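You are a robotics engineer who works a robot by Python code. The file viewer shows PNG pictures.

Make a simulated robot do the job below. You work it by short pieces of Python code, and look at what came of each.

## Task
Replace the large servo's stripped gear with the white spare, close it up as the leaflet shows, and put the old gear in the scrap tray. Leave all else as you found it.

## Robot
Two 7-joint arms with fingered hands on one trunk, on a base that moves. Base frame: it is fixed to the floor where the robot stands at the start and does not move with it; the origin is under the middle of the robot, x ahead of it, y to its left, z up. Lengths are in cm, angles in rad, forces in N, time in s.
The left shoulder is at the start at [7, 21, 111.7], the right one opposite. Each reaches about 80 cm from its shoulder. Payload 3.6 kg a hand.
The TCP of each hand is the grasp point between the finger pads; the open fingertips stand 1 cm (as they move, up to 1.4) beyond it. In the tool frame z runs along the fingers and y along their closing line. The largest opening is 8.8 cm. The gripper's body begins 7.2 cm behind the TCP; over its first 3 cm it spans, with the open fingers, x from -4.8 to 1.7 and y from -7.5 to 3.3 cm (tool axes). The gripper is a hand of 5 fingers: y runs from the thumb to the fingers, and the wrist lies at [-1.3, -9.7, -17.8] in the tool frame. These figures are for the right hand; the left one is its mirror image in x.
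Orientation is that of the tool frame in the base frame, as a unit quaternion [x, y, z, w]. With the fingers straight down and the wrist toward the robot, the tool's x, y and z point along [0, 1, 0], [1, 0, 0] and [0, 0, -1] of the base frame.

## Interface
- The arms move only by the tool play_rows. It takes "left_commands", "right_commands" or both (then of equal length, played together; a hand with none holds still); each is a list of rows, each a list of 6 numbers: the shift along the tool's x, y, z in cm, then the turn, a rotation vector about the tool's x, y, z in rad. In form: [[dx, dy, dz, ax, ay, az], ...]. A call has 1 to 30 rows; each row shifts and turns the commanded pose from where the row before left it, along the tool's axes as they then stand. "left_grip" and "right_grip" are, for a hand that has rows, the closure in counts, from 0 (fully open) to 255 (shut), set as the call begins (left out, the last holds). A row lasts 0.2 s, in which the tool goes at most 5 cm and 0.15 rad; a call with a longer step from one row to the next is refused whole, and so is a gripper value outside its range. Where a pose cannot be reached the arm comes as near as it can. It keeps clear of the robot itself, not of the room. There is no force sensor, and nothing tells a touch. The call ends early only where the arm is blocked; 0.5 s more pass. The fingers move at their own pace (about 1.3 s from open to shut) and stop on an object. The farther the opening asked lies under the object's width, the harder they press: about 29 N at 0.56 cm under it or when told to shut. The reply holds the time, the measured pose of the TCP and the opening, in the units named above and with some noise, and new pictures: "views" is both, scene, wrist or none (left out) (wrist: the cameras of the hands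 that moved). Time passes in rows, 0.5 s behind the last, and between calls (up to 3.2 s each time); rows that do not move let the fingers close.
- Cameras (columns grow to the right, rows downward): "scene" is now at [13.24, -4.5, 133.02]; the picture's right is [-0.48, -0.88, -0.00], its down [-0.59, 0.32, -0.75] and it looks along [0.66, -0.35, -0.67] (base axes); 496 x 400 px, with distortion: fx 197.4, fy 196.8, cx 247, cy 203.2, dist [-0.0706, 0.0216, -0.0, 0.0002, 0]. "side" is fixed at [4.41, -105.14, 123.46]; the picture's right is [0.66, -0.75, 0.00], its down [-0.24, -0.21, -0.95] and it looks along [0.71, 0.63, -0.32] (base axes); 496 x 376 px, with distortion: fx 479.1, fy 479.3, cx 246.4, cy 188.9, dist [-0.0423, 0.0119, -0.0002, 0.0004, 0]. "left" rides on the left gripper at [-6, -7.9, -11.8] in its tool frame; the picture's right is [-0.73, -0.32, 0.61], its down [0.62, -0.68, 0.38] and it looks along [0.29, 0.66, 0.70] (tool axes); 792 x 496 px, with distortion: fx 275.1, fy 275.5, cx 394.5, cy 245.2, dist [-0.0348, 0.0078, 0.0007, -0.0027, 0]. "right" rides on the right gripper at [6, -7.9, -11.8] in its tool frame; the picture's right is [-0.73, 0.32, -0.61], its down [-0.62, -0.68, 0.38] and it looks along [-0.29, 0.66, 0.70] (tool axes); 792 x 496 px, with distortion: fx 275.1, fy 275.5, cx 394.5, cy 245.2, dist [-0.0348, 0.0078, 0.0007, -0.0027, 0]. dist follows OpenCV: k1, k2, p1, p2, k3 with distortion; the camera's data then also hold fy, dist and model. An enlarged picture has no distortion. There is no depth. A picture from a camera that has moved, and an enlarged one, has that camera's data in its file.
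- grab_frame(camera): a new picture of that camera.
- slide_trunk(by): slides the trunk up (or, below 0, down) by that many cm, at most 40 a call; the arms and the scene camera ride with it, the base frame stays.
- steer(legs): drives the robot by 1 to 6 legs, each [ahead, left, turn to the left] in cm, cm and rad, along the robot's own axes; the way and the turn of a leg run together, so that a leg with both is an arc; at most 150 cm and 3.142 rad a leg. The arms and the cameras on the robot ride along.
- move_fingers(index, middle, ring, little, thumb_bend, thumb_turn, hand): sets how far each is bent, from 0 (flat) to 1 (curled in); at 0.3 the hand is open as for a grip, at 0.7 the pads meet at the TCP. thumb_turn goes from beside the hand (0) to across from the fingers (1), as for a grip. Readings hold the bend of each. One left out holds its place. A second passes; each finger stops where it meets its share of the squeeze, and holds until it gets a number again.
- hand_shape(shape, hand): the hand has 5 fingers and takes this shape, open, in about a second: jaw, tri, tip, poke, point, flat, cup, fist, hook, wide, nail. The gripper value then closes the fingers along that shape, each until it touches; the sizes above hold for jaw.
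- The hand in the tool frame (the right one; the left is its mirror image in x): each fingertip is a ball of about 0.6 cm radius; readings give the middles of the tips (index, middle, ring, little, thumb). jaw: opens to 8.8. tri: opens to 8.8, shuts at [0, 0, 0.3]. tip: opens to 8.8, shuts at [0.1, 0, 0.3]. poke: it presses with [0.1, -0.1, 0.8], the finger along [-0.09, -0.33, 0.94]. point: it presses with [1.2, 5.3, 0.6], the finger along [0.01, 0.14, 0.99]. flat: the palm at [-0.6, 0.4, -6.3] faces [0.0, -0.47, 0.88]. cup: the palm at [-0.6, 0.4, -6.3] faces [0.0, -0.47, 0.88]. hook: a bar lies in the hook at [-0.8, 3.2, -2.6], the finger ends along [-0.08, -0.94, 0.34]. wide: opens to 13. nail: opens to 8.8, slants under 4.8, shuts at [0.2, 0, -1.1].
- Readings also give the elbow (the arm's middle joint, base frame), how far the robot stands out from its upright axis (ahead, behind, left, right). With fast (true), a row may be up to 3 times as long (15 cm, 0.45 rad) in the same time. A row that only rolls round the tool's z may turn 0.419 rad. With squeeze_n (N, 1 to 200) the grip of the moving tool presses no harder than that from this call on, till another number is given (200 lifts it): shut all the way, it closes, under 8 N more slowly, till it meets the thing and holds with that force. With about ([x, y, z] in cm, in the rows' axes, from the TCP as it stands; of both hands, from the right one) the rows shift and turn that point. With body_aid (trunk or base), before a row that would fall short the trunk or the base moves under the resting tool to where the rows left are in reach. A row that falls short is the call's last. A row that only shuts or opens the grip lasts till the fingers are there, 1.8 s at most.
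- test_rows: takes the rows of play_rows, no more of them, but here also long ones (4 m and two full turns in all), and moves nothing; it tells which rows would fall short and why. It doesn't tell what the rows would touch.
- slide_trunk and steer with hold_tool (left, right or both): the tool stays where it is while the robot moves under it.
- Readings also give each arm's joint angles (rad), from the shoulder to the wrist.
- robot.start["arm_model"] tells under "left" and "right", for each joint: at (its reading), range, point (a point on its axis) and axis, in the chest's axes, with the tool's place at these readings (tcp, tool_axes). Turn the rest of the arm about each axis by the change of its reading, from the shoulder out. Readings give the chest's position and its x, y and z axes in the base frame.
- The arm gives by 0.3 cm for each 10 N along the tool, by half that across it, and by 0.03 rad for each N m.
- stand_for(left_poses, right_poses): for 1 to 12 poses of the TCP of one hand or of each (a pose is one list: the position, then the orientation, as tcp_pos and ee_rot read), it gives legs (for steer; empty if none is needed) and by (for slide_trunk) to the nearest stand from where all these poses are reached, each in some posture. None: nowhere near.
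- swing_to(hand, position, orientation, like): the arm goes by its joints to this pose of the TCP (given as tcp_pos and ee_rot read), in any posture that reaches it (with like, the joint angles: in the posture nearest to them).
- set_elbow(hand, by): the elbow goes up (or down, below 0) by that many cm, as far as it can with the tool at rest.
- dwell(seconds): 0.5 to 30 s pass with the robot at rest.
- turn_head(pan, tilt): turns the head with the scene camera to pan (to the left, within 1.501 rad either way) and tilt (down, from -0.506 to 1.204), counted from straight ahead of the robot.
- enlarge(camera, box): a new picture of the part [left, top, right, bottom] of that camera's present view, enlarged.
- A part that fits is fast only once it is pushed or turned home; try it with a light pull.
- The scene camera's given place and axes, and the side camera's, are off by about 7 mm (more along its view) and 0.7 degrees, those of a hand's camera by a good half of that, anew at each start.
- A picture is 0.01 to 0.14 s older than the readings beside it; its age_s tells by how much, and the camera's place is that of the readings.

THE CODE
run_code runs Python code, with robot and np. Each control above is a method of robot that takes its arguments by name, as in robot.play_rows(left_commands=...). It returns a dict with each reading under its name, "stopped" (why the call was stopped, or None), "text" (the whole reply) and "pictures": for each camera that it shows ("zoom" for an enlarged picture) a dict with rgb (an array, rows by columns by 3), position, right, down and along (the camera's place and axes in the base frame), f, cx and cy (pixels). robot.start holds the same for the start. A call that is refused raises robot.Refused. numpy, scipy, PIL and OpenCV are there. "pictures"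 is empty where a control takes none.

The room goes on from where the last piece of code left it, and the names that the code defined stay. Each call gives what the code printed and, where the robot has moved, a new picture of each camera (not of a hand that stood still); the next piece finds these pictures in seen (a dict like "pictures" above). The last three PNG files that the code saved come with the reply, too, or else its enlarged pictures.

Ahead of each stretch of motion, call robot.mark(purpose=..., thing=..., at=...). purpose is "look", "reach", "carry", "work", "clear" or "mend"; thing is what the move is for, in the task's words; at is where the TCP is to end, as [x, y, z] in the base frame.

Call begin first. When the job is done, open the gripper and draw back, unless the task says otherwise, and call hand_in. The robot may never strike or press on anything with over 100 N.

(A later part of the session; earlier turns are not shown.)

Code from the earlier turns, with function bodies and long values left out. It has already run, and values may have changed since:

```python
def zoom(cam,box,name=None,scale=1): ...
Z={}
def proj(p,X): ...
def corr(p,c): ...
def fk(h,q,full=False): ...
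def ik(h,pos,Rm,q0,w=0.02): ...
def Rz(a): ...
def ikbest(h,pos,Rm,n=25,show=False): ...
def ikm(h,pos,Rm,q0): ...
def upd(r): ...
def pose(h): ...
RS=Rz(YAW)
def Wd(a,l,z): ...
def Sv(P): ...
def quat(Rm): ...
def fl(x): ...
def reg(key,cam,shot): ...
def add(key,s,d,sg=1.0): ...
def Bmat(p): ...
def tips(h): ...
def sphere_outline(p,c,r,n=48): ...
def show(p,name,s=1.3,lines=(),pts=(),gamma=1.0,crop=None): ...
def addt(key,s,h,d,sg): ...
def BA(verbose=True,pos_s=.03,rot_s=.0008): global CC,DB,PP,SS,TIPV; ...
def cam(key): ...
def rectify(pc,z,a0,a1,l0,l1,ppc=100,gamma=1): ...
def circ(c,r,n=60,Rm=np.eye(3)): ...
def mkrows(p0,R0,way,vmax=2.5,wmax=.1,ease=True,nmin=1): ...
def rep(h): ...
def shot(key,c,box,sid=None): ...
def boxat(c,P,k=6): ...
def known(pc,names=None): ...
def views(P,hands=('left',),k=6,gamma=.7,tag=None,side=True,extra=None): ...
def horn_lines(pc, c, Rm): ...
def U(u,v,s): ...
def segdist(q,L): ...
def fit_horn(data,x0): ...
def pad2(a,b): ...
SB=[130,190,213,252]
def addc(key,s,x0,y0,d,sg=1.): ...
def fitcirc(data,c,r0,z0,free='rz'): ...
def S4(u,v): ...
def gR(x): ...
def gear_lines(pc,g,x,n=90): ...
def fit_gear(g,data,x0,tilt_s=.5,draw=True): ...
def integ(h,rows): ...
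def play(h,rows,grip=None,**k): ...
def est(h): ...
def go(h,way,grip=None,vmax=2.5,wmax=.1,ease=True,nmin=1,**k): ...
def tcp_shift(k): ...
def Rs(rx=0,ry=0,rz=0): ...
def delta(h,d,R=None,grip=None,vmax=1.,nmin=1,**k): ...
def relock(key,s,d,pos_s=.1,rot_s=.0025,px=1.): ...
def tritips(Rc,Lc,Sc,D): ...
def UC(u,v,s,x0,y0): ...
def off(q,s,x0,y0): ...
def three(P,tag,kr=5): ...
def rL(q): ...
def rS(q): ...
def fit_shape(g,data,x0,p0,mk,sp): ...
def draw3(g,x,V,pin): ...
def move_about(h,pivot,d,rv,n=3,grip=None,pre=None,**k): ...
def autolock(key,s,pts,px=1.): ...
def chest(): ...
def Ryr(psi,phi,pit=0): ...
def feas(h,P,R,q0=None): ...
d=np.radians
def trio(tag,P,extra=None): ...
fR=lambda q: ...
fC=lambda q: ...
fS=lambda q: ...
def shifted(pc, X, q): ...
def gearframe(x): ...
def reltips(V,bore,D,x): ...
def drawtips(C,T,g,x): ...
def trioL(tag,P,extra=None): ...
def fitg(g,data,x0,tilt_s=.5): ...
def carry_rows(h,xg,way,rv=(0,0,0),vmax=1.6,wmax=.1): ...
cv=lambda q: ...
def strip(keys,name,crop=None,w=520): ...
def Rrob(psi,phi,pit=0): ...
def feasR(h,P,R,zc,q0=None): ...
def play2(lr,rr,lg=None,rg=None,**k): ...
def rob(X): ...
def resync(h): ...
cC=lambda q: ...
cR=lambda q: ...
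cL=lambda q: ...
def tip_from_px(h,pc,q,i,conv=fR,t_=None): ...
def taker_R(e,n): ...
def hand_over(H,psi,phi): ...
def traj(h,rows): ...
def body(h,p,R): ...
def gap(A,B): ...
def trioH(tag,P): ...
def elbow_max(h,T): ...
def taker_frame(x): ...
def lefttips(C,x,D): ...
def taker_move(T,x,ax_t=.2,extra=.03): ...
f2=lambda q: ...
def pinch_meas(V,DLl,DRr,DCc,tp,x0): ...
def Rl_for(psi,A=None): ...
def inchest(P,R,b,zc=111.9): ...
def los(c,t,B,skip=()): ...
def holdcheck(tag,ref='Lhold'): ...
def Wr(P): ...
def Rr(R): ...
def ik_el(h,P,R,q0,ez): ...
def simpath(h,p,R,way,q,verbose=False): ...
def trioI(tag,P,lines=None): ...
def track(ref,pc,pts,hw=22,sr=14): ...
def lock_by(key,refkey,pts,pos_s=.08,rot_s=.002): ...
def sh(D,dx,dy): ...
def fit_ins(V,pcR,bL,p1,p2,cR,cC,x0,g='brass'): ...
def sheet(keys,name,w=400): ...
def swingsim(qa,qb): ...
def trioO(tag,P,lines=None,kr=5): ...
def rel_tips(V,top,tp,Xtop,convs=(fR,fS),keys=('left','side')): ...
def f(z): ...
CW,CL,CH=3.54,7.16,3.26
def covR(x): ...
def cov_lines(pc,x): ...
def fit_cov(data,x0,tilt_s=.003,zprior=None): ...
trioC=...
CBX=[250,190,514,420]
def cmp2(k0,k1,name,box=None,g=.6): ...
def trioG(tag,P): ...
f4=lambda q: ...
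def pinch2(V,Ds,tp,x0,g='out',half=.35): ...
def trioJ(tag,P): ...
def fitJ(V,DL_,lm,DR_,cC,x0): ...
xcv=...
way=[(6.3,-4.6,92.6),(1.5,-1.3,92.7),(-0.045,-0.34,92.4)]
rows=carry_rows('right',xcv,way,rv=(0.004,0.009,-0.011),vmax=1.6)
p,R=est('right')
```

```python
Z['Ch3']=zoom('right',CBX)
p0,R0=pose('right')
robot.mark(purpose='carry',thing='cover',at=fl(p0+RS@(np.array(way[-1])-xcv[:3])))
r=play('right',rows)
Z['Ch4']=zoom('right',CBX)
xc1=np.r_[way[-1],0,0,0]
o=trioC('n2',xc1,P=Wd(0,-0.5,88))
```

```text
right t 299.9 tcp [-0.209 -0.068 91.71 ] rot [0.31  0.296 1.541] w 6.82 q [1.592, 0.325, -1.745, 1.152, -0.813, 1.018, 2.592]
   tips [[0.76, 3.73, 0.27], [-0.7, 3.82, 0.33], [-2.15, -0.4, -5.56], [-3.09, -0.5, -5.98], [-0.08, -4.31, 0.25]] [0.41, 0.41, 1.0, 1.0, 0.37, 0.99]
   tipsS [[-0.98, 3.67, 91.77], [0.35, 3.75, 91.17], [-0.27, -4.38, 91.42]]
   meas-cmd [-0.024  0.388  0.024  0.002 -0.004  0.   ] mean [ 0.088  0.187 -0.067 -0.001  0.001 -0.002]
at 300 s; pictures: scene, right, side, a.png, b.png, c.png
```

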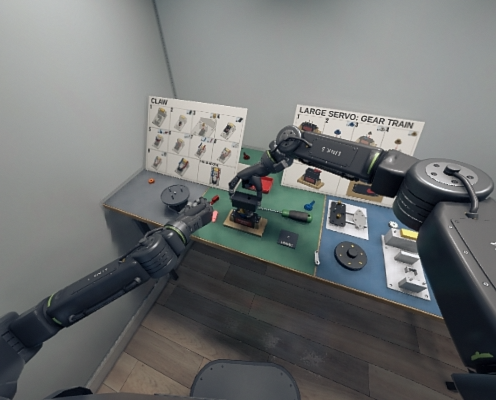

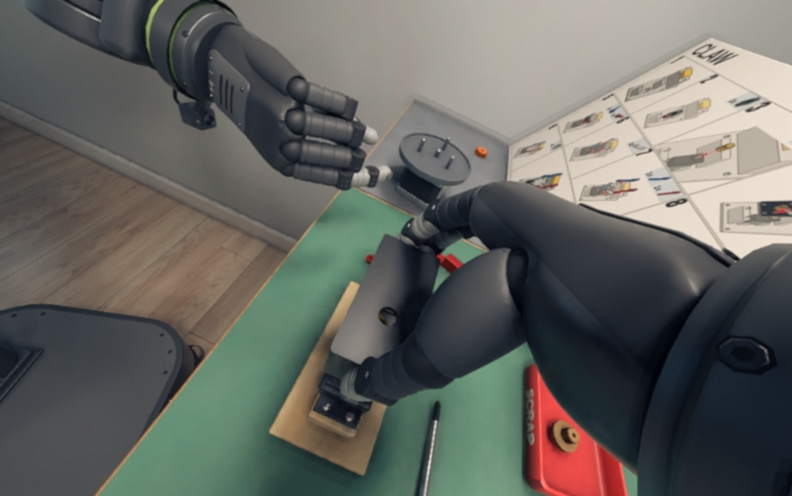

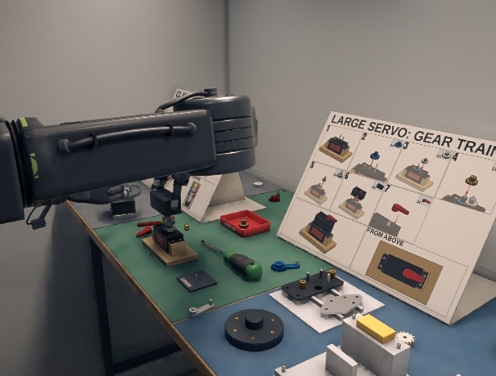

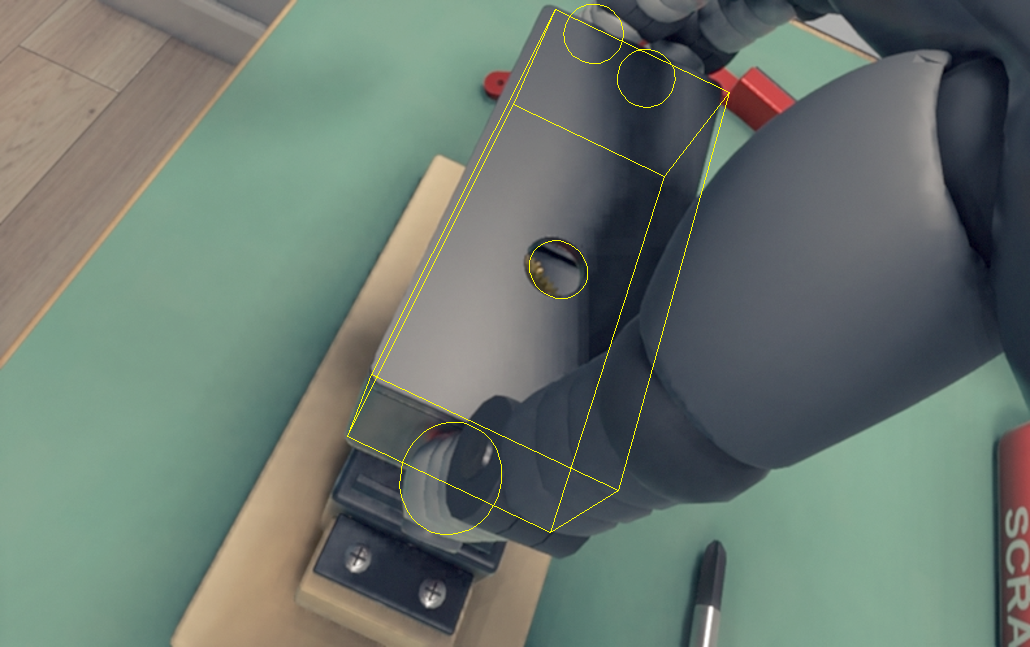

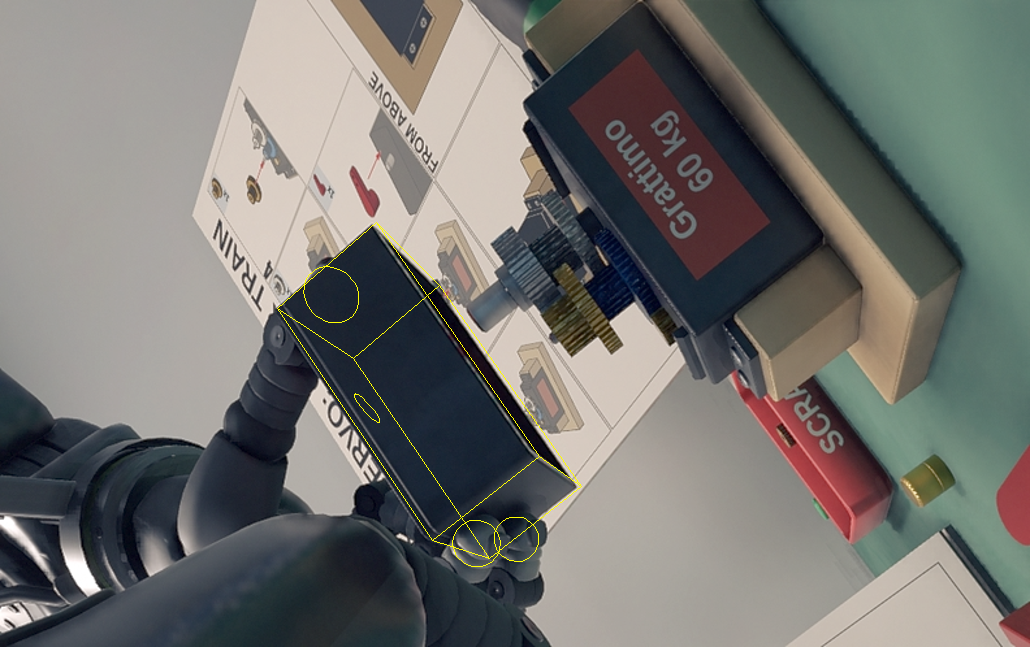

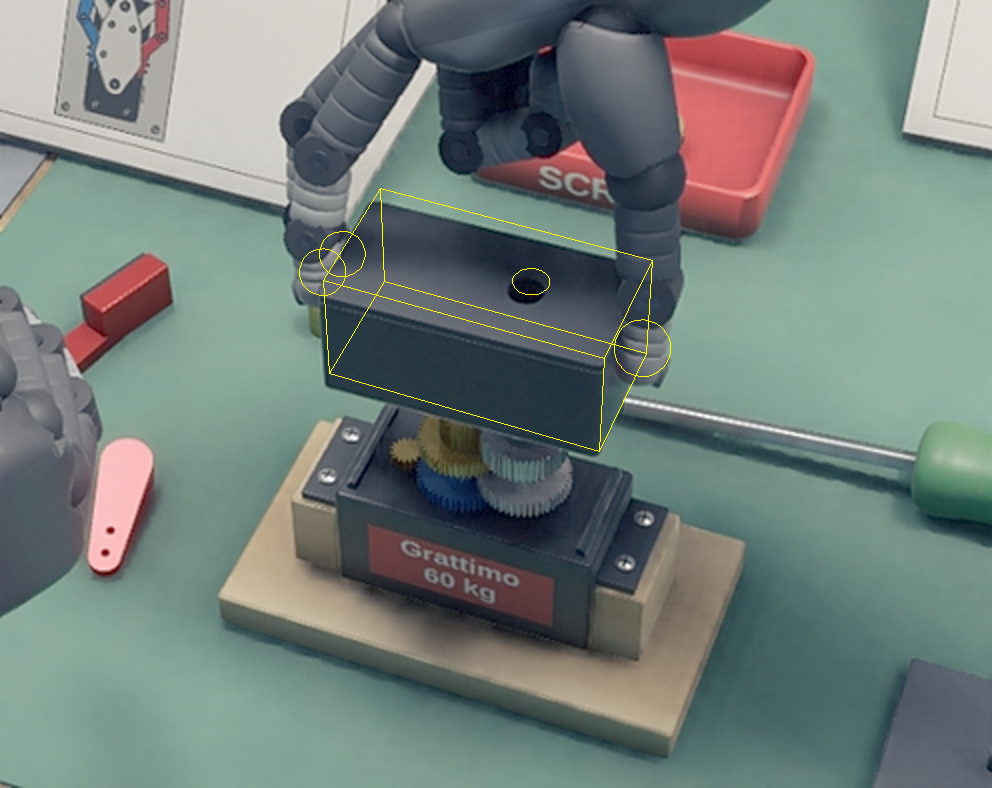

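```python
print({k:Sv(PP[k]).round(2).tolist() for k in ['scrBL','scrBR','scrFL','scrFR','seamBR','seamFL','seamFR','brd_BL','brd_BR','brd_FL','brd_FR','shaft2','pin1']})
pr=shot('n3r','right',boxat('right',Wd(0,-1.5,88.5),2.2));show(pr,'a.png',2,gamma=.6)
pl=shot('n3l','left',boxat('left',Wd(0,0,87),3.2));show(pl,'b.png',2,gamma=.55)
ps=shot('n3s','scene',boxat('scene',Wd(0,-.5,87),8));show(ps,'c.png',3,gamma=.55)
print(pr['rgb'].shape,pl['rgb'].shape,ps['rgb'].shape)
```

```text
{'scrBL': [0.75, 3.9, 84.09], 'scrBR': [0.79, -4.54, 84.1], 'scrFL': [-0.87, 3.89, 84.09], 'scrFR': [-0.81, -4.55, 84.09], 'seamBR': [1.68, -3.95, 84.77], 'seamFL': [-1.82, 3.22, 84.64], 'seamFR': [-1.81, -3.85, 84.68], 'brd_BL': [3.41, 6.16, 81.01], 'brd_BR': [3.46, -6.8, 81.01], 'brd_FL': [-3.55, 6.11, 81.0], 'brd_FR': [-3.47, -6.84, 81.01], 'shaft2': [-0.02, -1.43, 88.69], 'pin1': [-0.05, 0.28, 87.39]}
(498, 792, 3) (498, 792, 3) (394, 496, 3)
at 300 s; pictures: a.png, b.png, c.png
```

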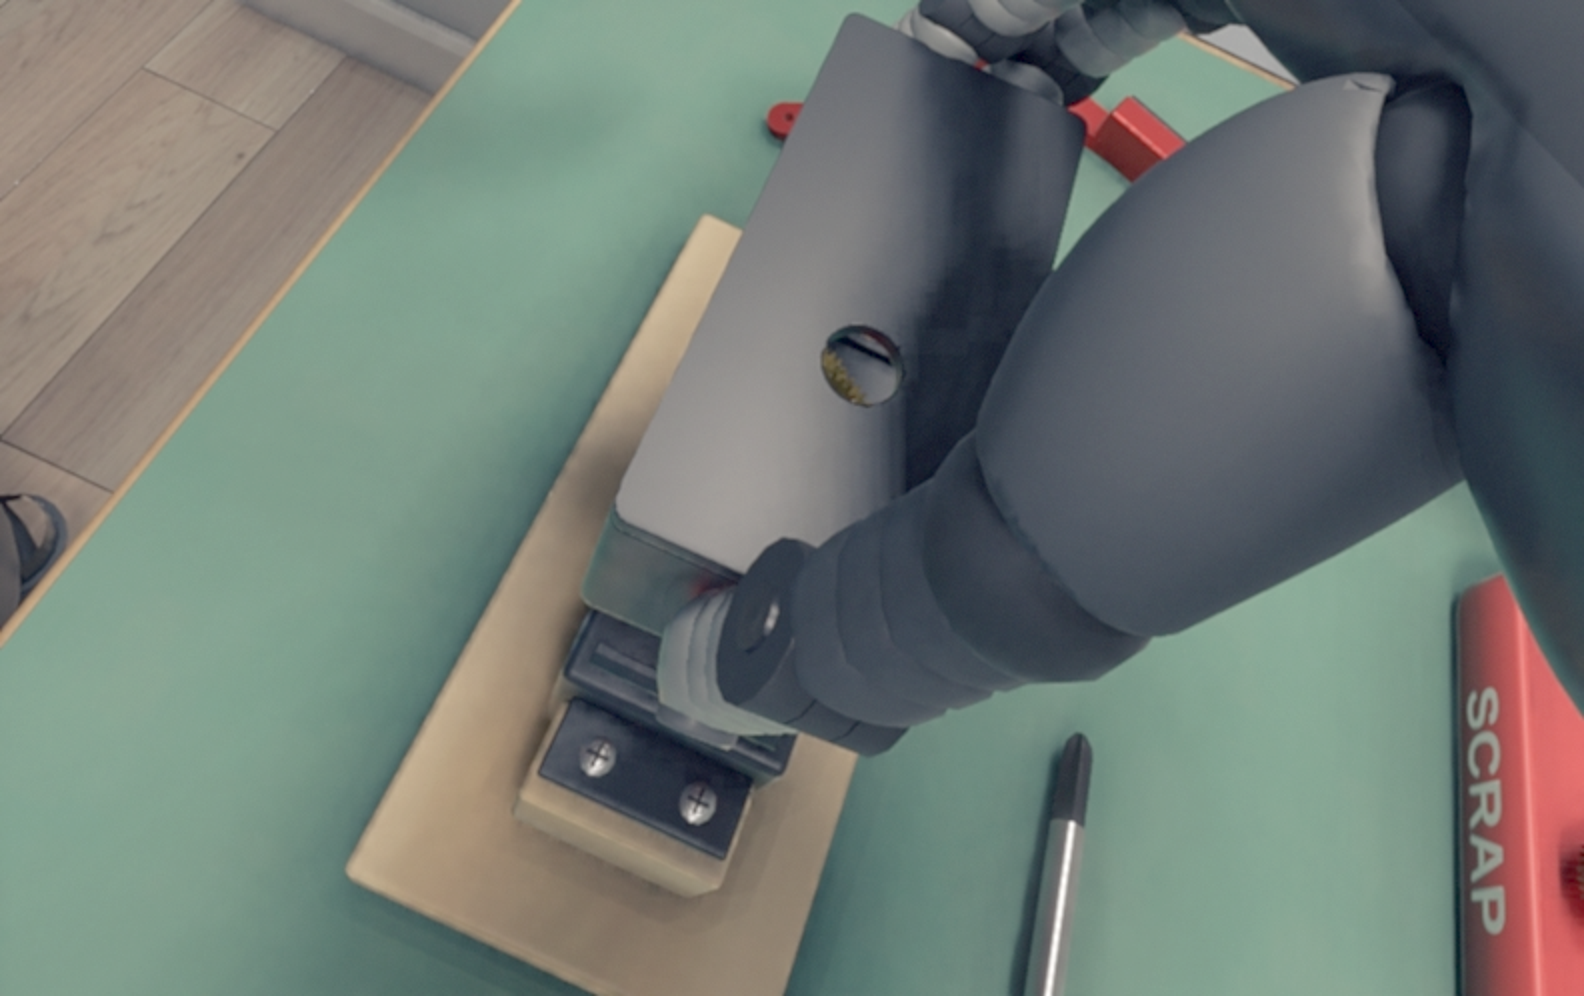

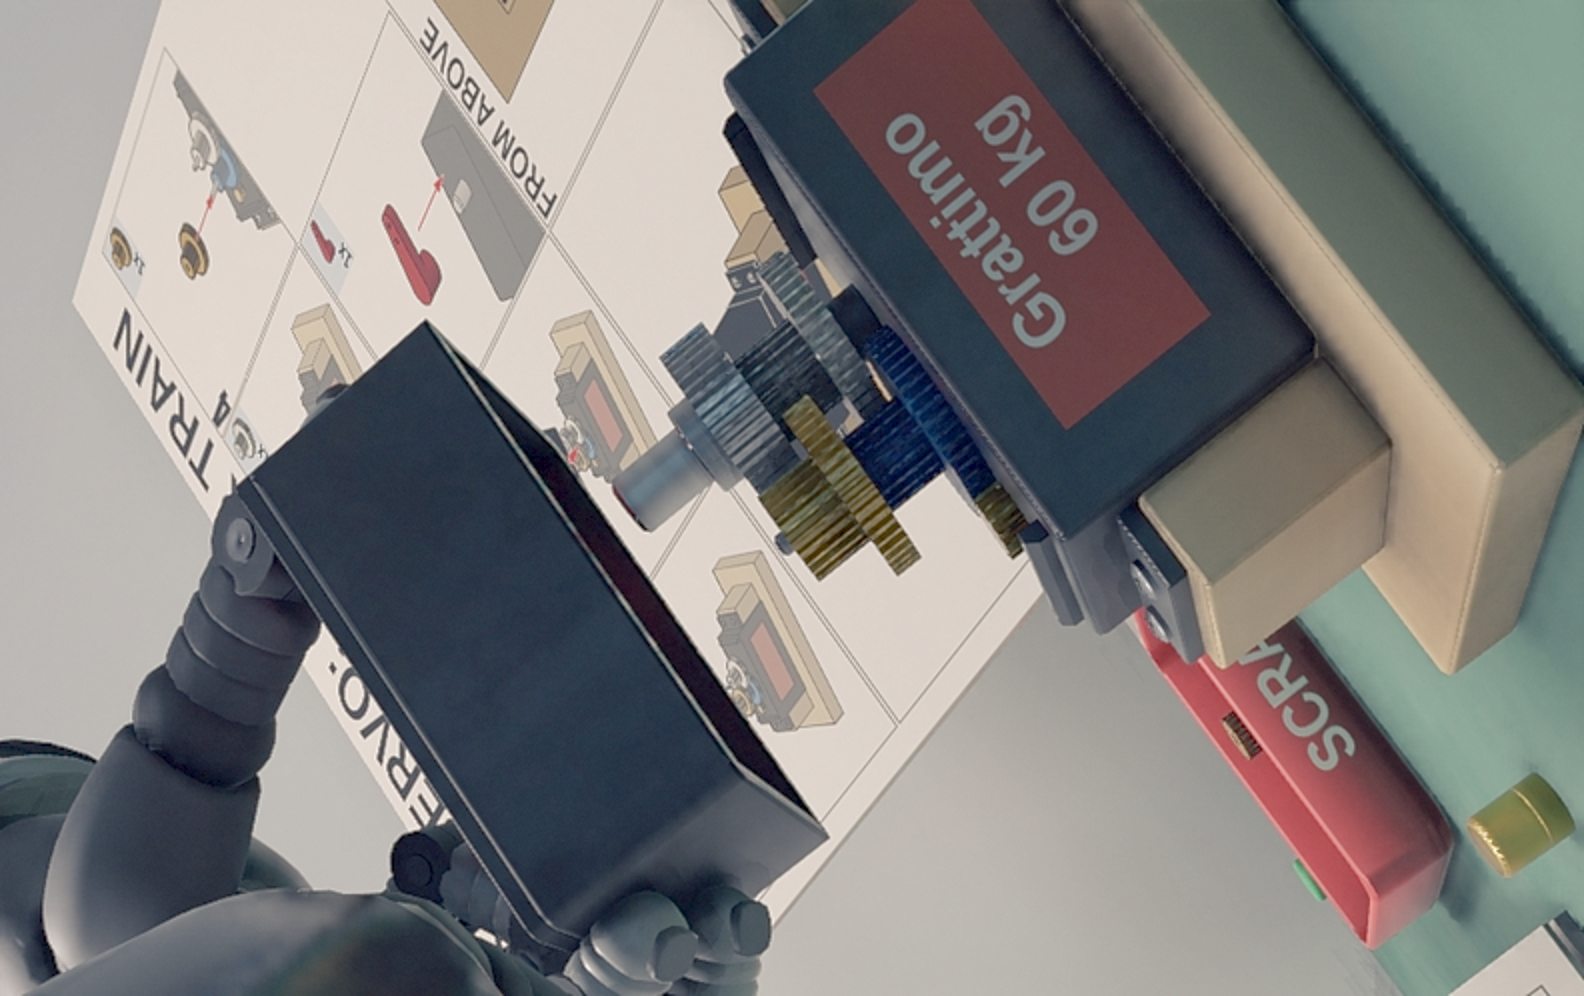

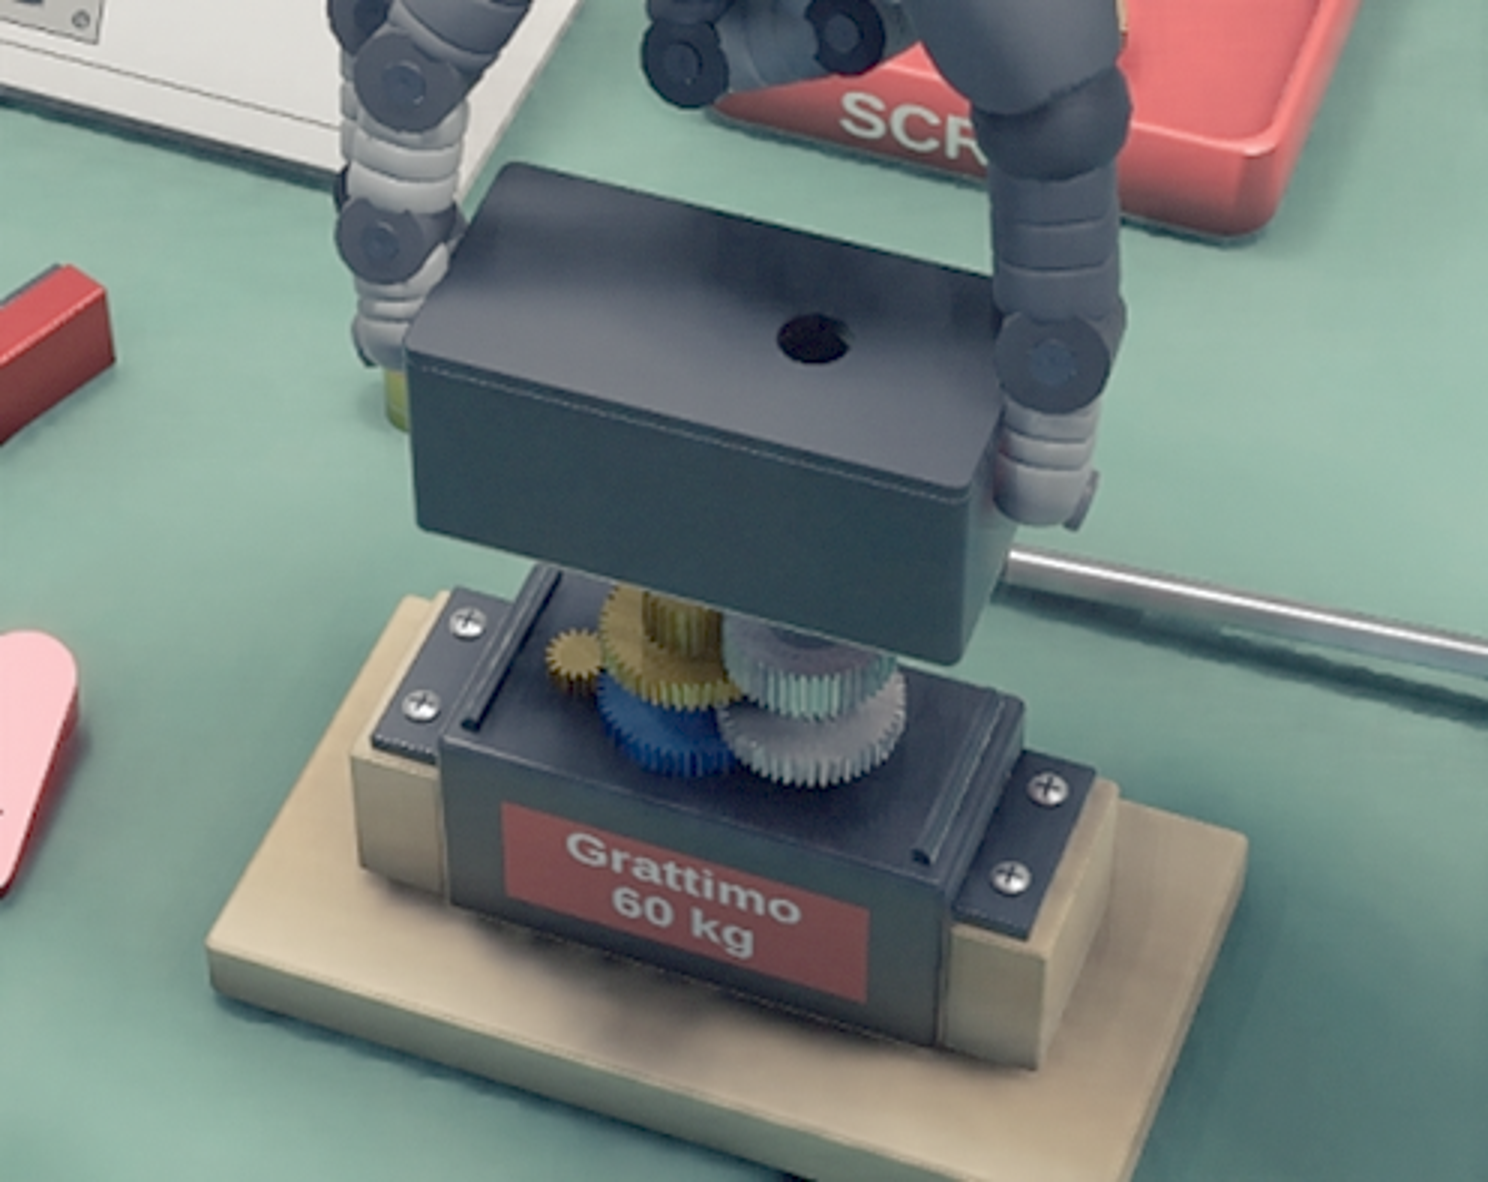

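```python
f3=lambda q:U(*q,3)
dR=(pr,f2,{'c':(862,366),'tF':[(835,35),(740,235),(625,485)],'tL':[(880,22),(1060,103)],'tB':[(1082,150),(1057,260)],'tR':[(640,532),(730,570)],'bR':[(605,613),(655,634)]},{'scrFR':(597,758),'scrBR':(698,803),'brd_FR':(347,872),'brd_FL':(706,214)},.15,1.5)
dL=(pl,f2,{'bF':[(440,342),(560,510),(725,745)],'bL':[(760,785),(815,827)],'bB':[(470,365),(640,565),(800,797)],'tF':[(320,622),(400,745),(480,868)]},{'shaft2':(628,506),'pin1':(780,545),'brd_FL':(1500,465),'brd_BL':(1452,672)},.15,1.5)
dS=(ps,f3,{'c':(814,337),'tF':[(430,356),(700,424),(945,486)],'tB':[(540,165),(750,218),(980,273)],'tL':[(495,180),(420,315)],'bF':[(440,533),(700,598),(930,660)]},{'scrBL':(468,621),'scrFL':(421,704),'scrBR':(1047,787),'scrFR':(1010,877)},.2,1.2)
xc2,cs=fit_cov([dR,dL,dS],xc1,tilt_s=.05)
for c_,n,s in zip(cs,'abc',(2,2,3)):
    show(c_,n+'.png',s*.75,gamma=.6,lines=list(cov_lines(c_,xc2).values())+list(cov_lines(c_,np.r_[-0.045,-0.34,84.7,0,0,0]).values())[:8:2])
```

```text
cover top [-0.291 -0.392 92.464] rot [-0.002 -0.015  0.029] rms 1.09 sd [0.02  0.017 0.022 0.004 0.008 0.005] 
 cam shifts [[-0.11, 0.06, -0.17], [0.01, -0.02, -0.04], [0.02, -0.12, 0.17]]
at 300 s; pictures: a.png, b.png, c.png
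```

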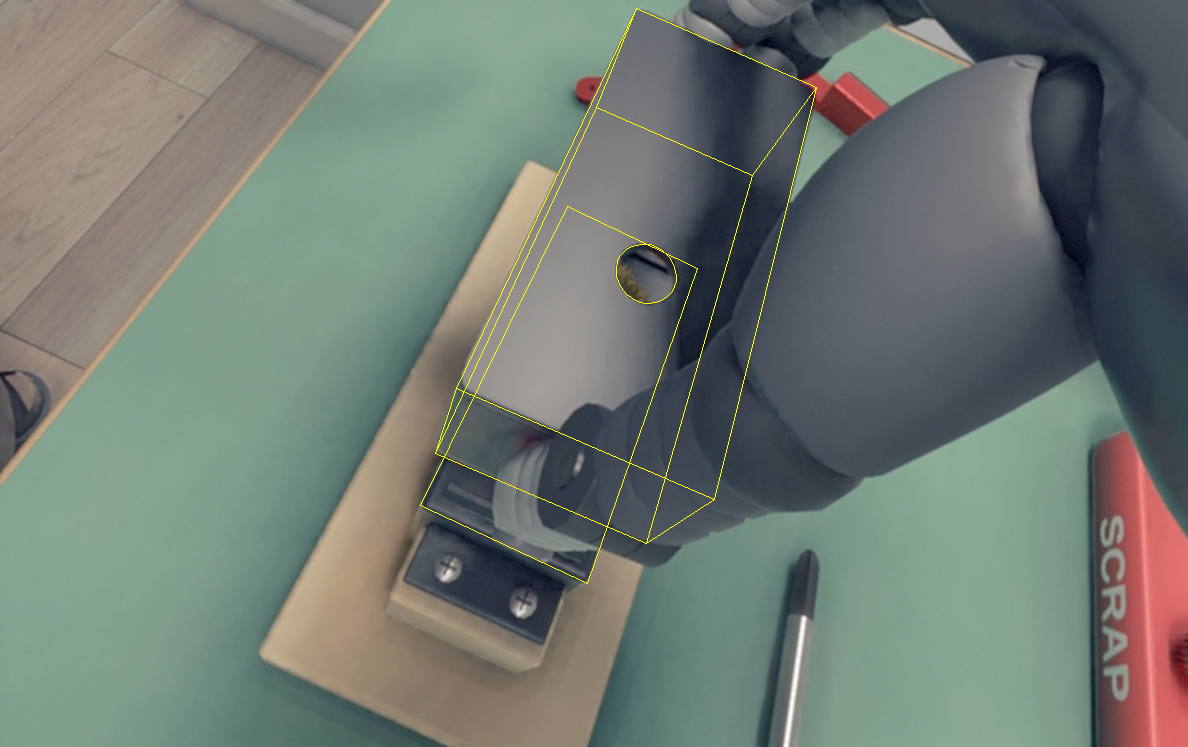

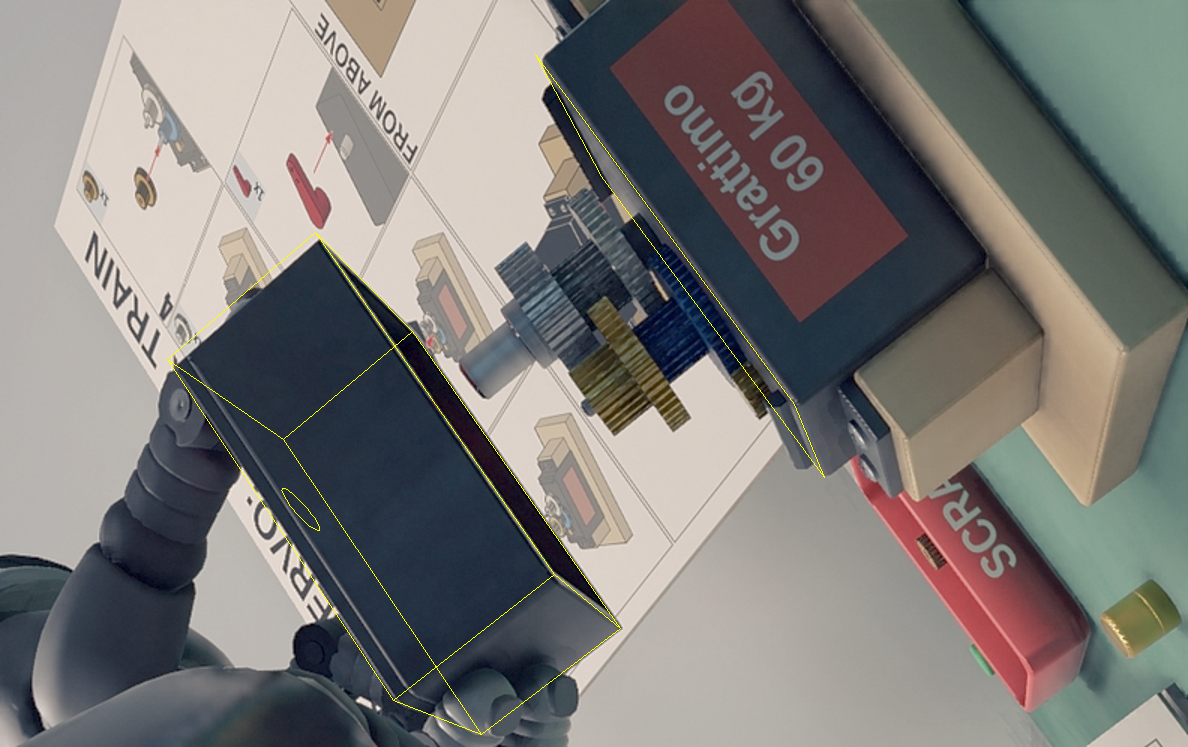

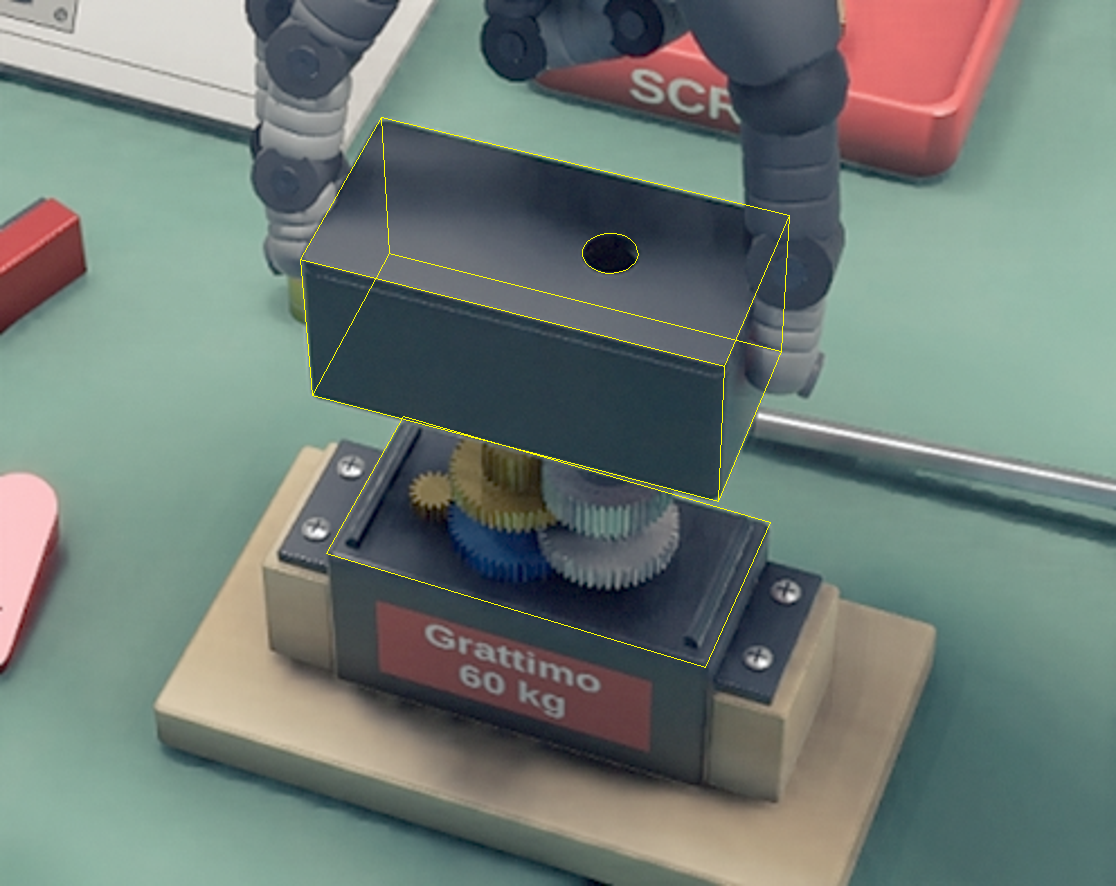

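```python
way=[(-0.045,-0.34,91.4),(-0.045,-0.34,89.55)]
rows=carry_rows('right',xc2,way,rv=-xc2[3:],vmax=.8)
print(np.round(rows,3))
p0,R0=pose('right')
robot.mark(purpose='carry',thing='cover',at=fl(p0+RS@(np.array([-0.045,-0.34,87.96])-xc2[:3])))
r=play('right',rows)
xc3=np.r_[way[-1],0,0,0]
pr=shot('n4r','right',boxat('right',Wd(0,-1.5,87),2.2));show(pr,'a.png',2,gamma=.6)
pl=shot('n4l','left',boxat('left',Wd(0,0,86),3.2));show(pl,'b.png',2,gamma=.55)
ps=shot('n4s','scene',boxat('scene',Wd(0,-.5,86),8));show(ps,'c.png',3,gamma=.55)
```

```text
[[-0.24   0.018  0.343 -0.005  0.006  0.01 ]
 [-0.388  0.03   0.55  -0.008  0.009  0.016]
 [-0.3   -0.004  0.696 -0.     0.     0.   ]
 [-0.266 -0.004  0.619  0.     0.     0.   ]
 [-0.166 -0.002  0.385  0.     0.     0.   ]]
right t 301.3 tcp [ 0.224 -0.022 88.72 ] rot [0.329 0.306 1.514] w 6.71 q [1.532, 0.312, -1.751, 1.108, -0.813, 0.993, 2.562]
   tips [[0.76, 3.73, 0.27], [-0.7, 3.82, 0.33], [-2.15, -0.4, -5.56], [-3.09, -0.5, -5.98], [0.02, -4.12, 0.25]] [0.41, 0.41, 1.0, 1.0, 0.38, 0.99]
   tipsS [[-0.45, 3.73, 88.8], [0.87, 3.78, 88.17], [-0.04, -4.13, 88.47]]
   meas-cmd [ 0.168  0.384 -0.05   0.001  0.001  0.004] mean [ 0.074  0.226 -0.051 -0.     0.001 -0.001]
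at 301 s; pictures: scene, right, side, a.png, b.png, c.png
```

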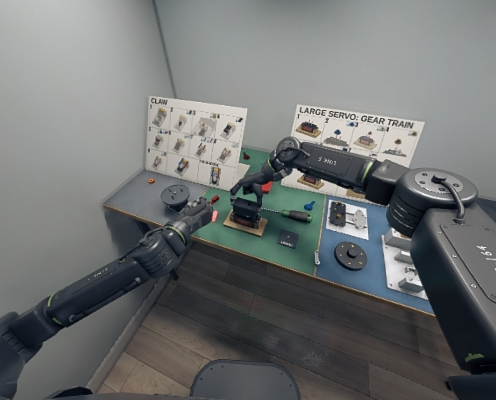

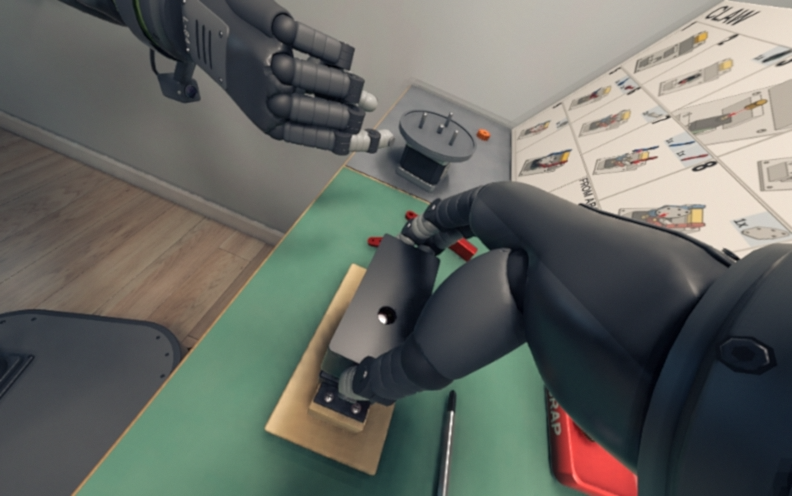

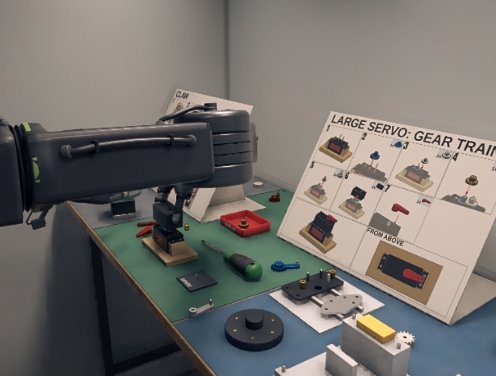

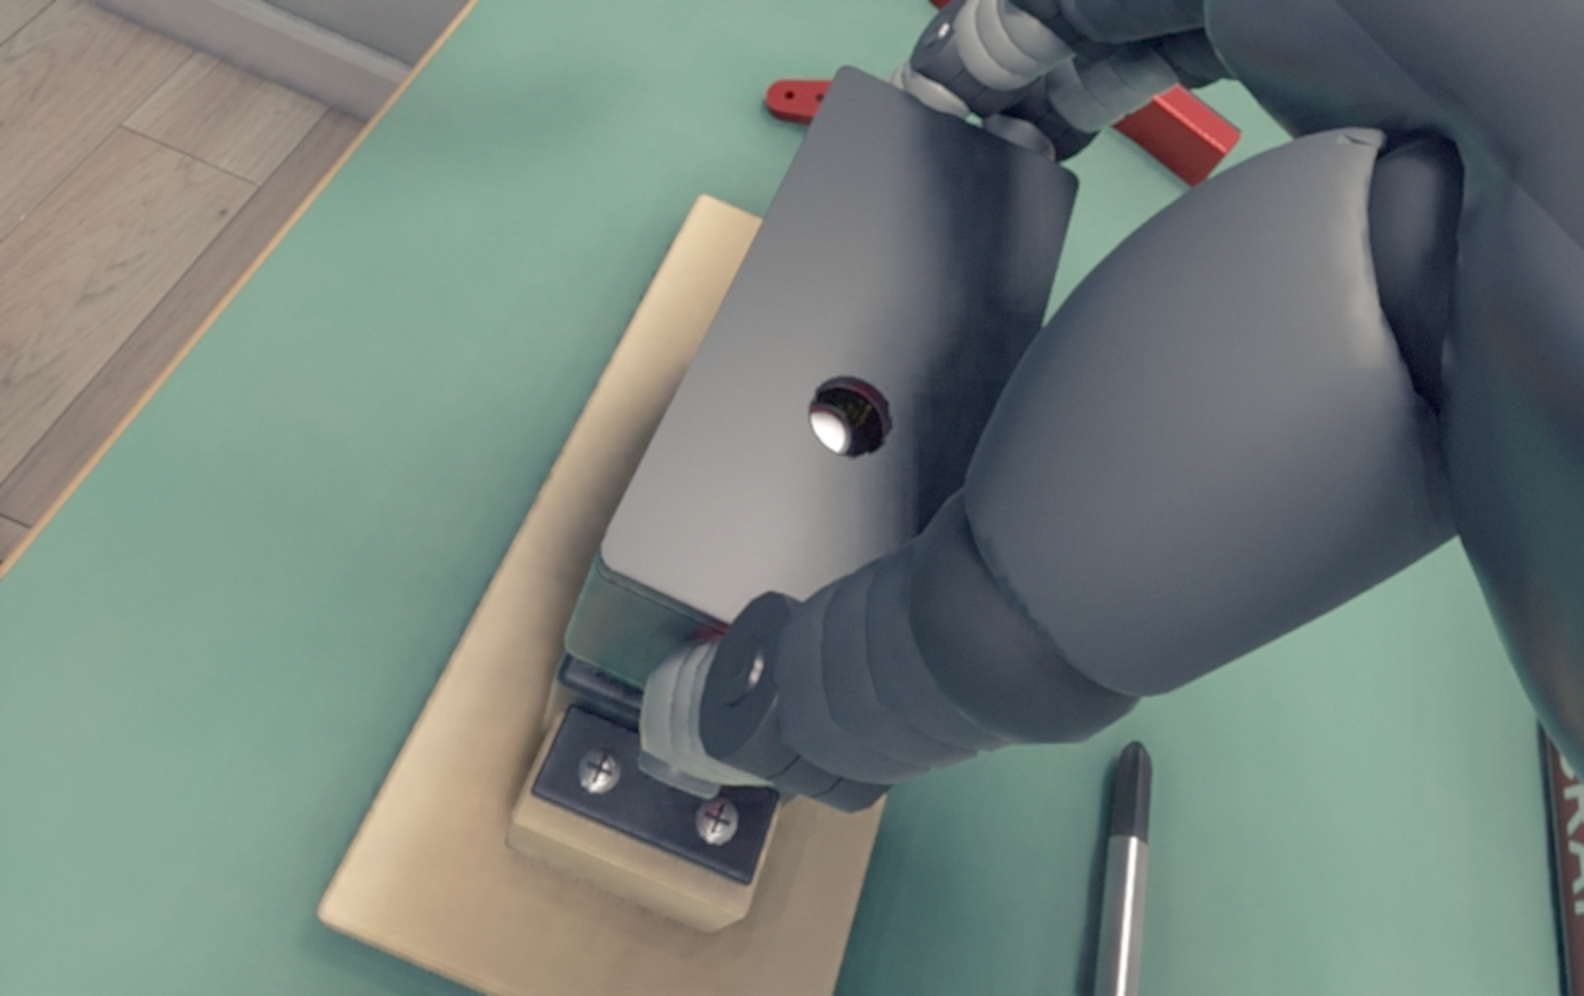

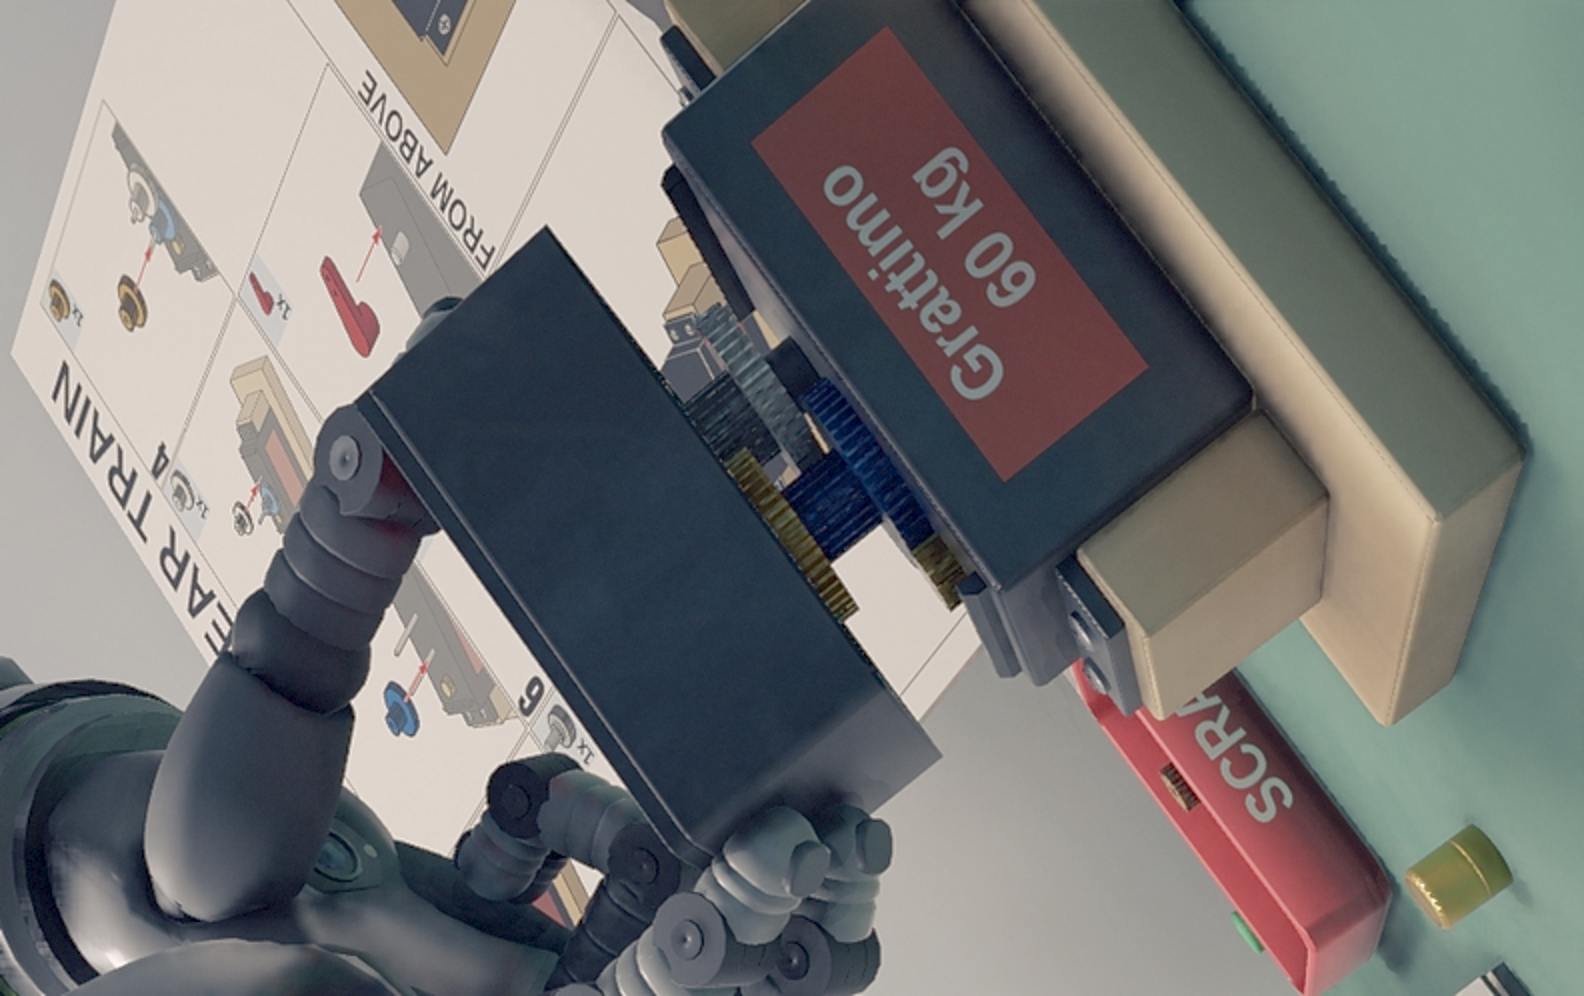

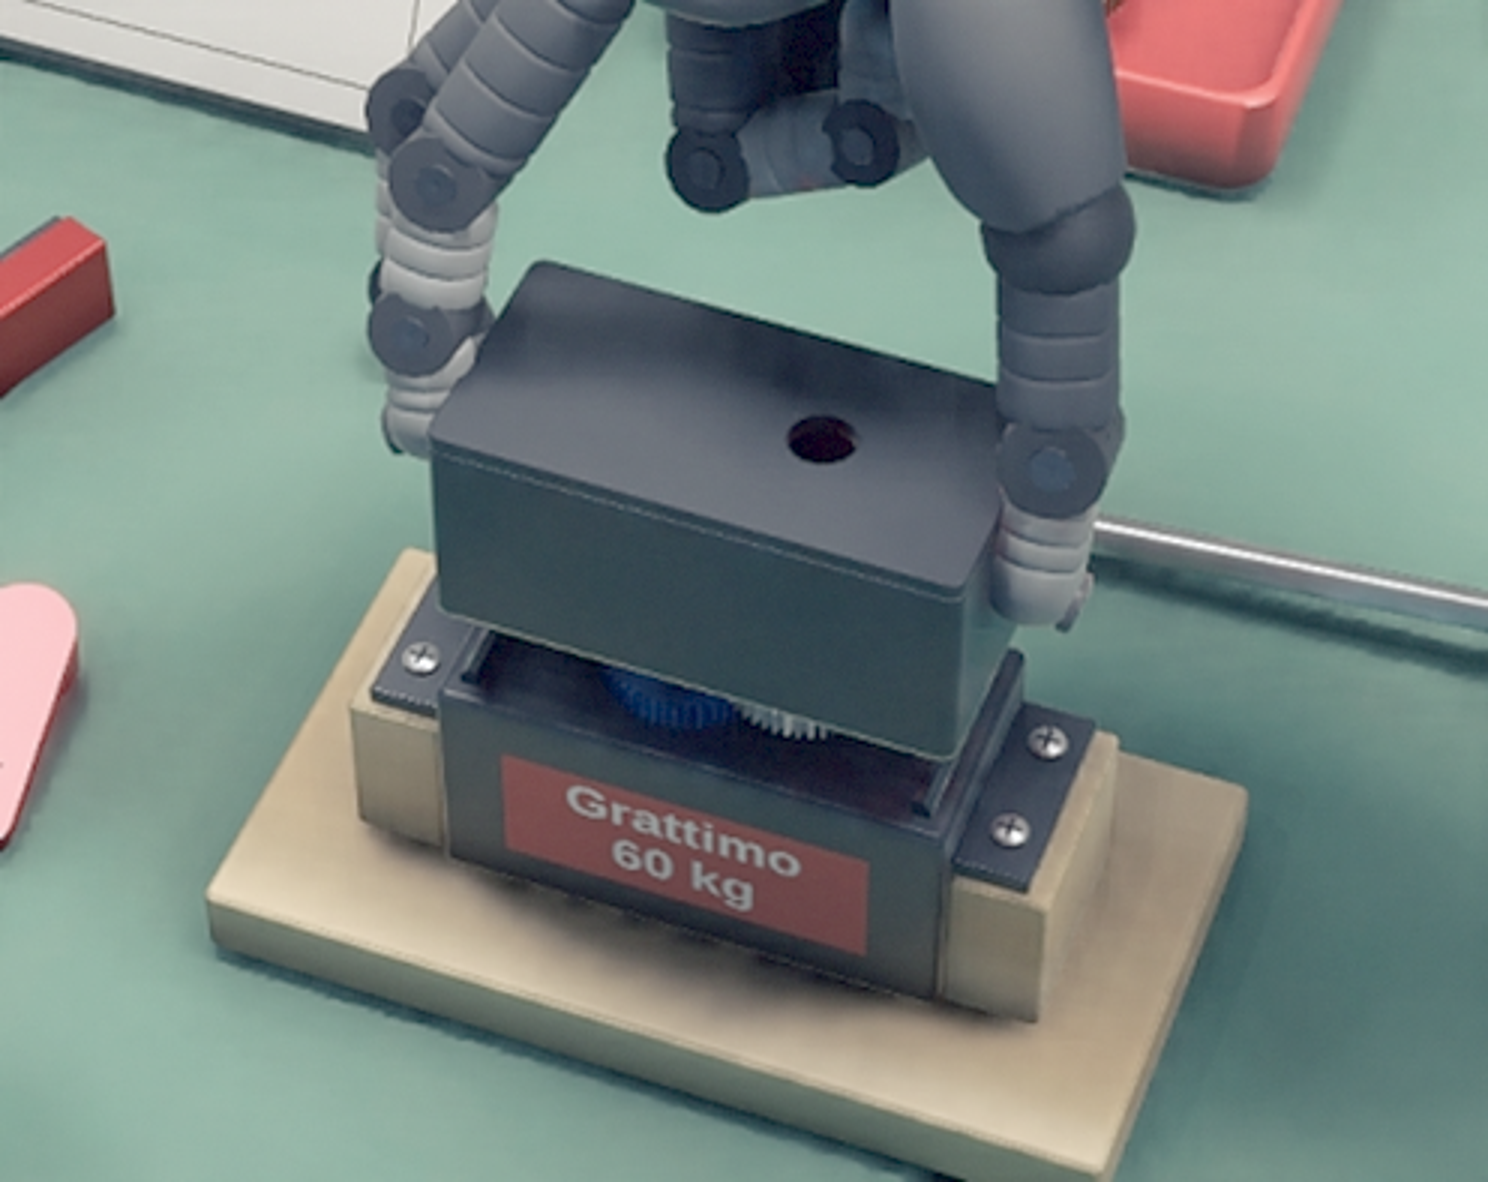

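```python
dR=(pr,f2,{'c':(850,416),'tF':[(828,83),(730,285),(610,533)],'tL':[(870,72),(1055,157)],'tB':[(1076,200),(1047,315)],'tR':[(625,578),(720,622)],'bR':[(585,661),(635,684)]},{'scrFR':(599,772),'scrBR':(717,820),'brd_FR':(318,914),'brd_FL':(704,195)},.15,1.5)
plc=dict(pl);plc['position']=cs[1]['position']
dL=(plc,f2,{'bF':[(565,253),(700,435),(835,615)],'bL':[(885,692),(930,745)],'tF':[(445,535),(550,675),(640,800)]},{'brd_FL':(1437,520),'brd_BL':(1390,724)},.03,1.5)
dS=(ps,f3,{'c':(821,439),'tF':[(455,448),(700,518),(940,586)],'tB':[(570,264),(780,323),(980,380)],'tL':[(520,280),(445,410)],'bF':[(460,617),(700,685),(925,755)]},{'scrFL':(421,657),'scrBR':(1048,741),'scrFR':(1010,830)},.2,1.2)
xc4,cs4=fit_cov([dR,dL,dS],xc3,tilt_s=.05)
print('hole',Sv(Wd(*xc4[:3])+covR(xc4)@[0,-1.09,0]))
sh_=lambda c_:[proj(c_,Wd(-0.046,-1.426,88.75)+circ([0,0,0],r_,40)) for r_ in (.3,)]+[proj(c_,Wd(-0.046,-1.426,88.65)+circ([0,0,0],.38,40))]
u,v=proj(cs4[0],Wd(0,-1.43,89.3))
show(cs4[0],'a.png',10,gamma=.6,lines=[cov_lines(cs4[0],xc4)['hole']]+sh_(cs4[0]),crop=[u-45,v-40,u+45,v+40])
for c_,n,s in zip(cs4[1:],'bc',(2,3)):
    show(c_,n+'.png',s*.75,gamma=.6,lines=list(cov_lines(c_,xc4).values())+list(cov_lines(c_,np.r_[-0.045,-0.34,84.7,0,0,0]).values())[:8:2])
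```

```text
cover top [ 0.063 -0.42  89.555] rot [-0.002  0.008 -0.005] rms 0.95 sd [0.019 0.018 0.024 0.005 0.01  0.006] 
 cam shifts [[-0.09, 0.03, 0.06], [-0.03, -0.02, -0.02], [0.05, -0.12, 0.14]]
hole [ 0.057 -1.51  89.558]
at 301 s; pictures: a.png, b.png, c.png
```

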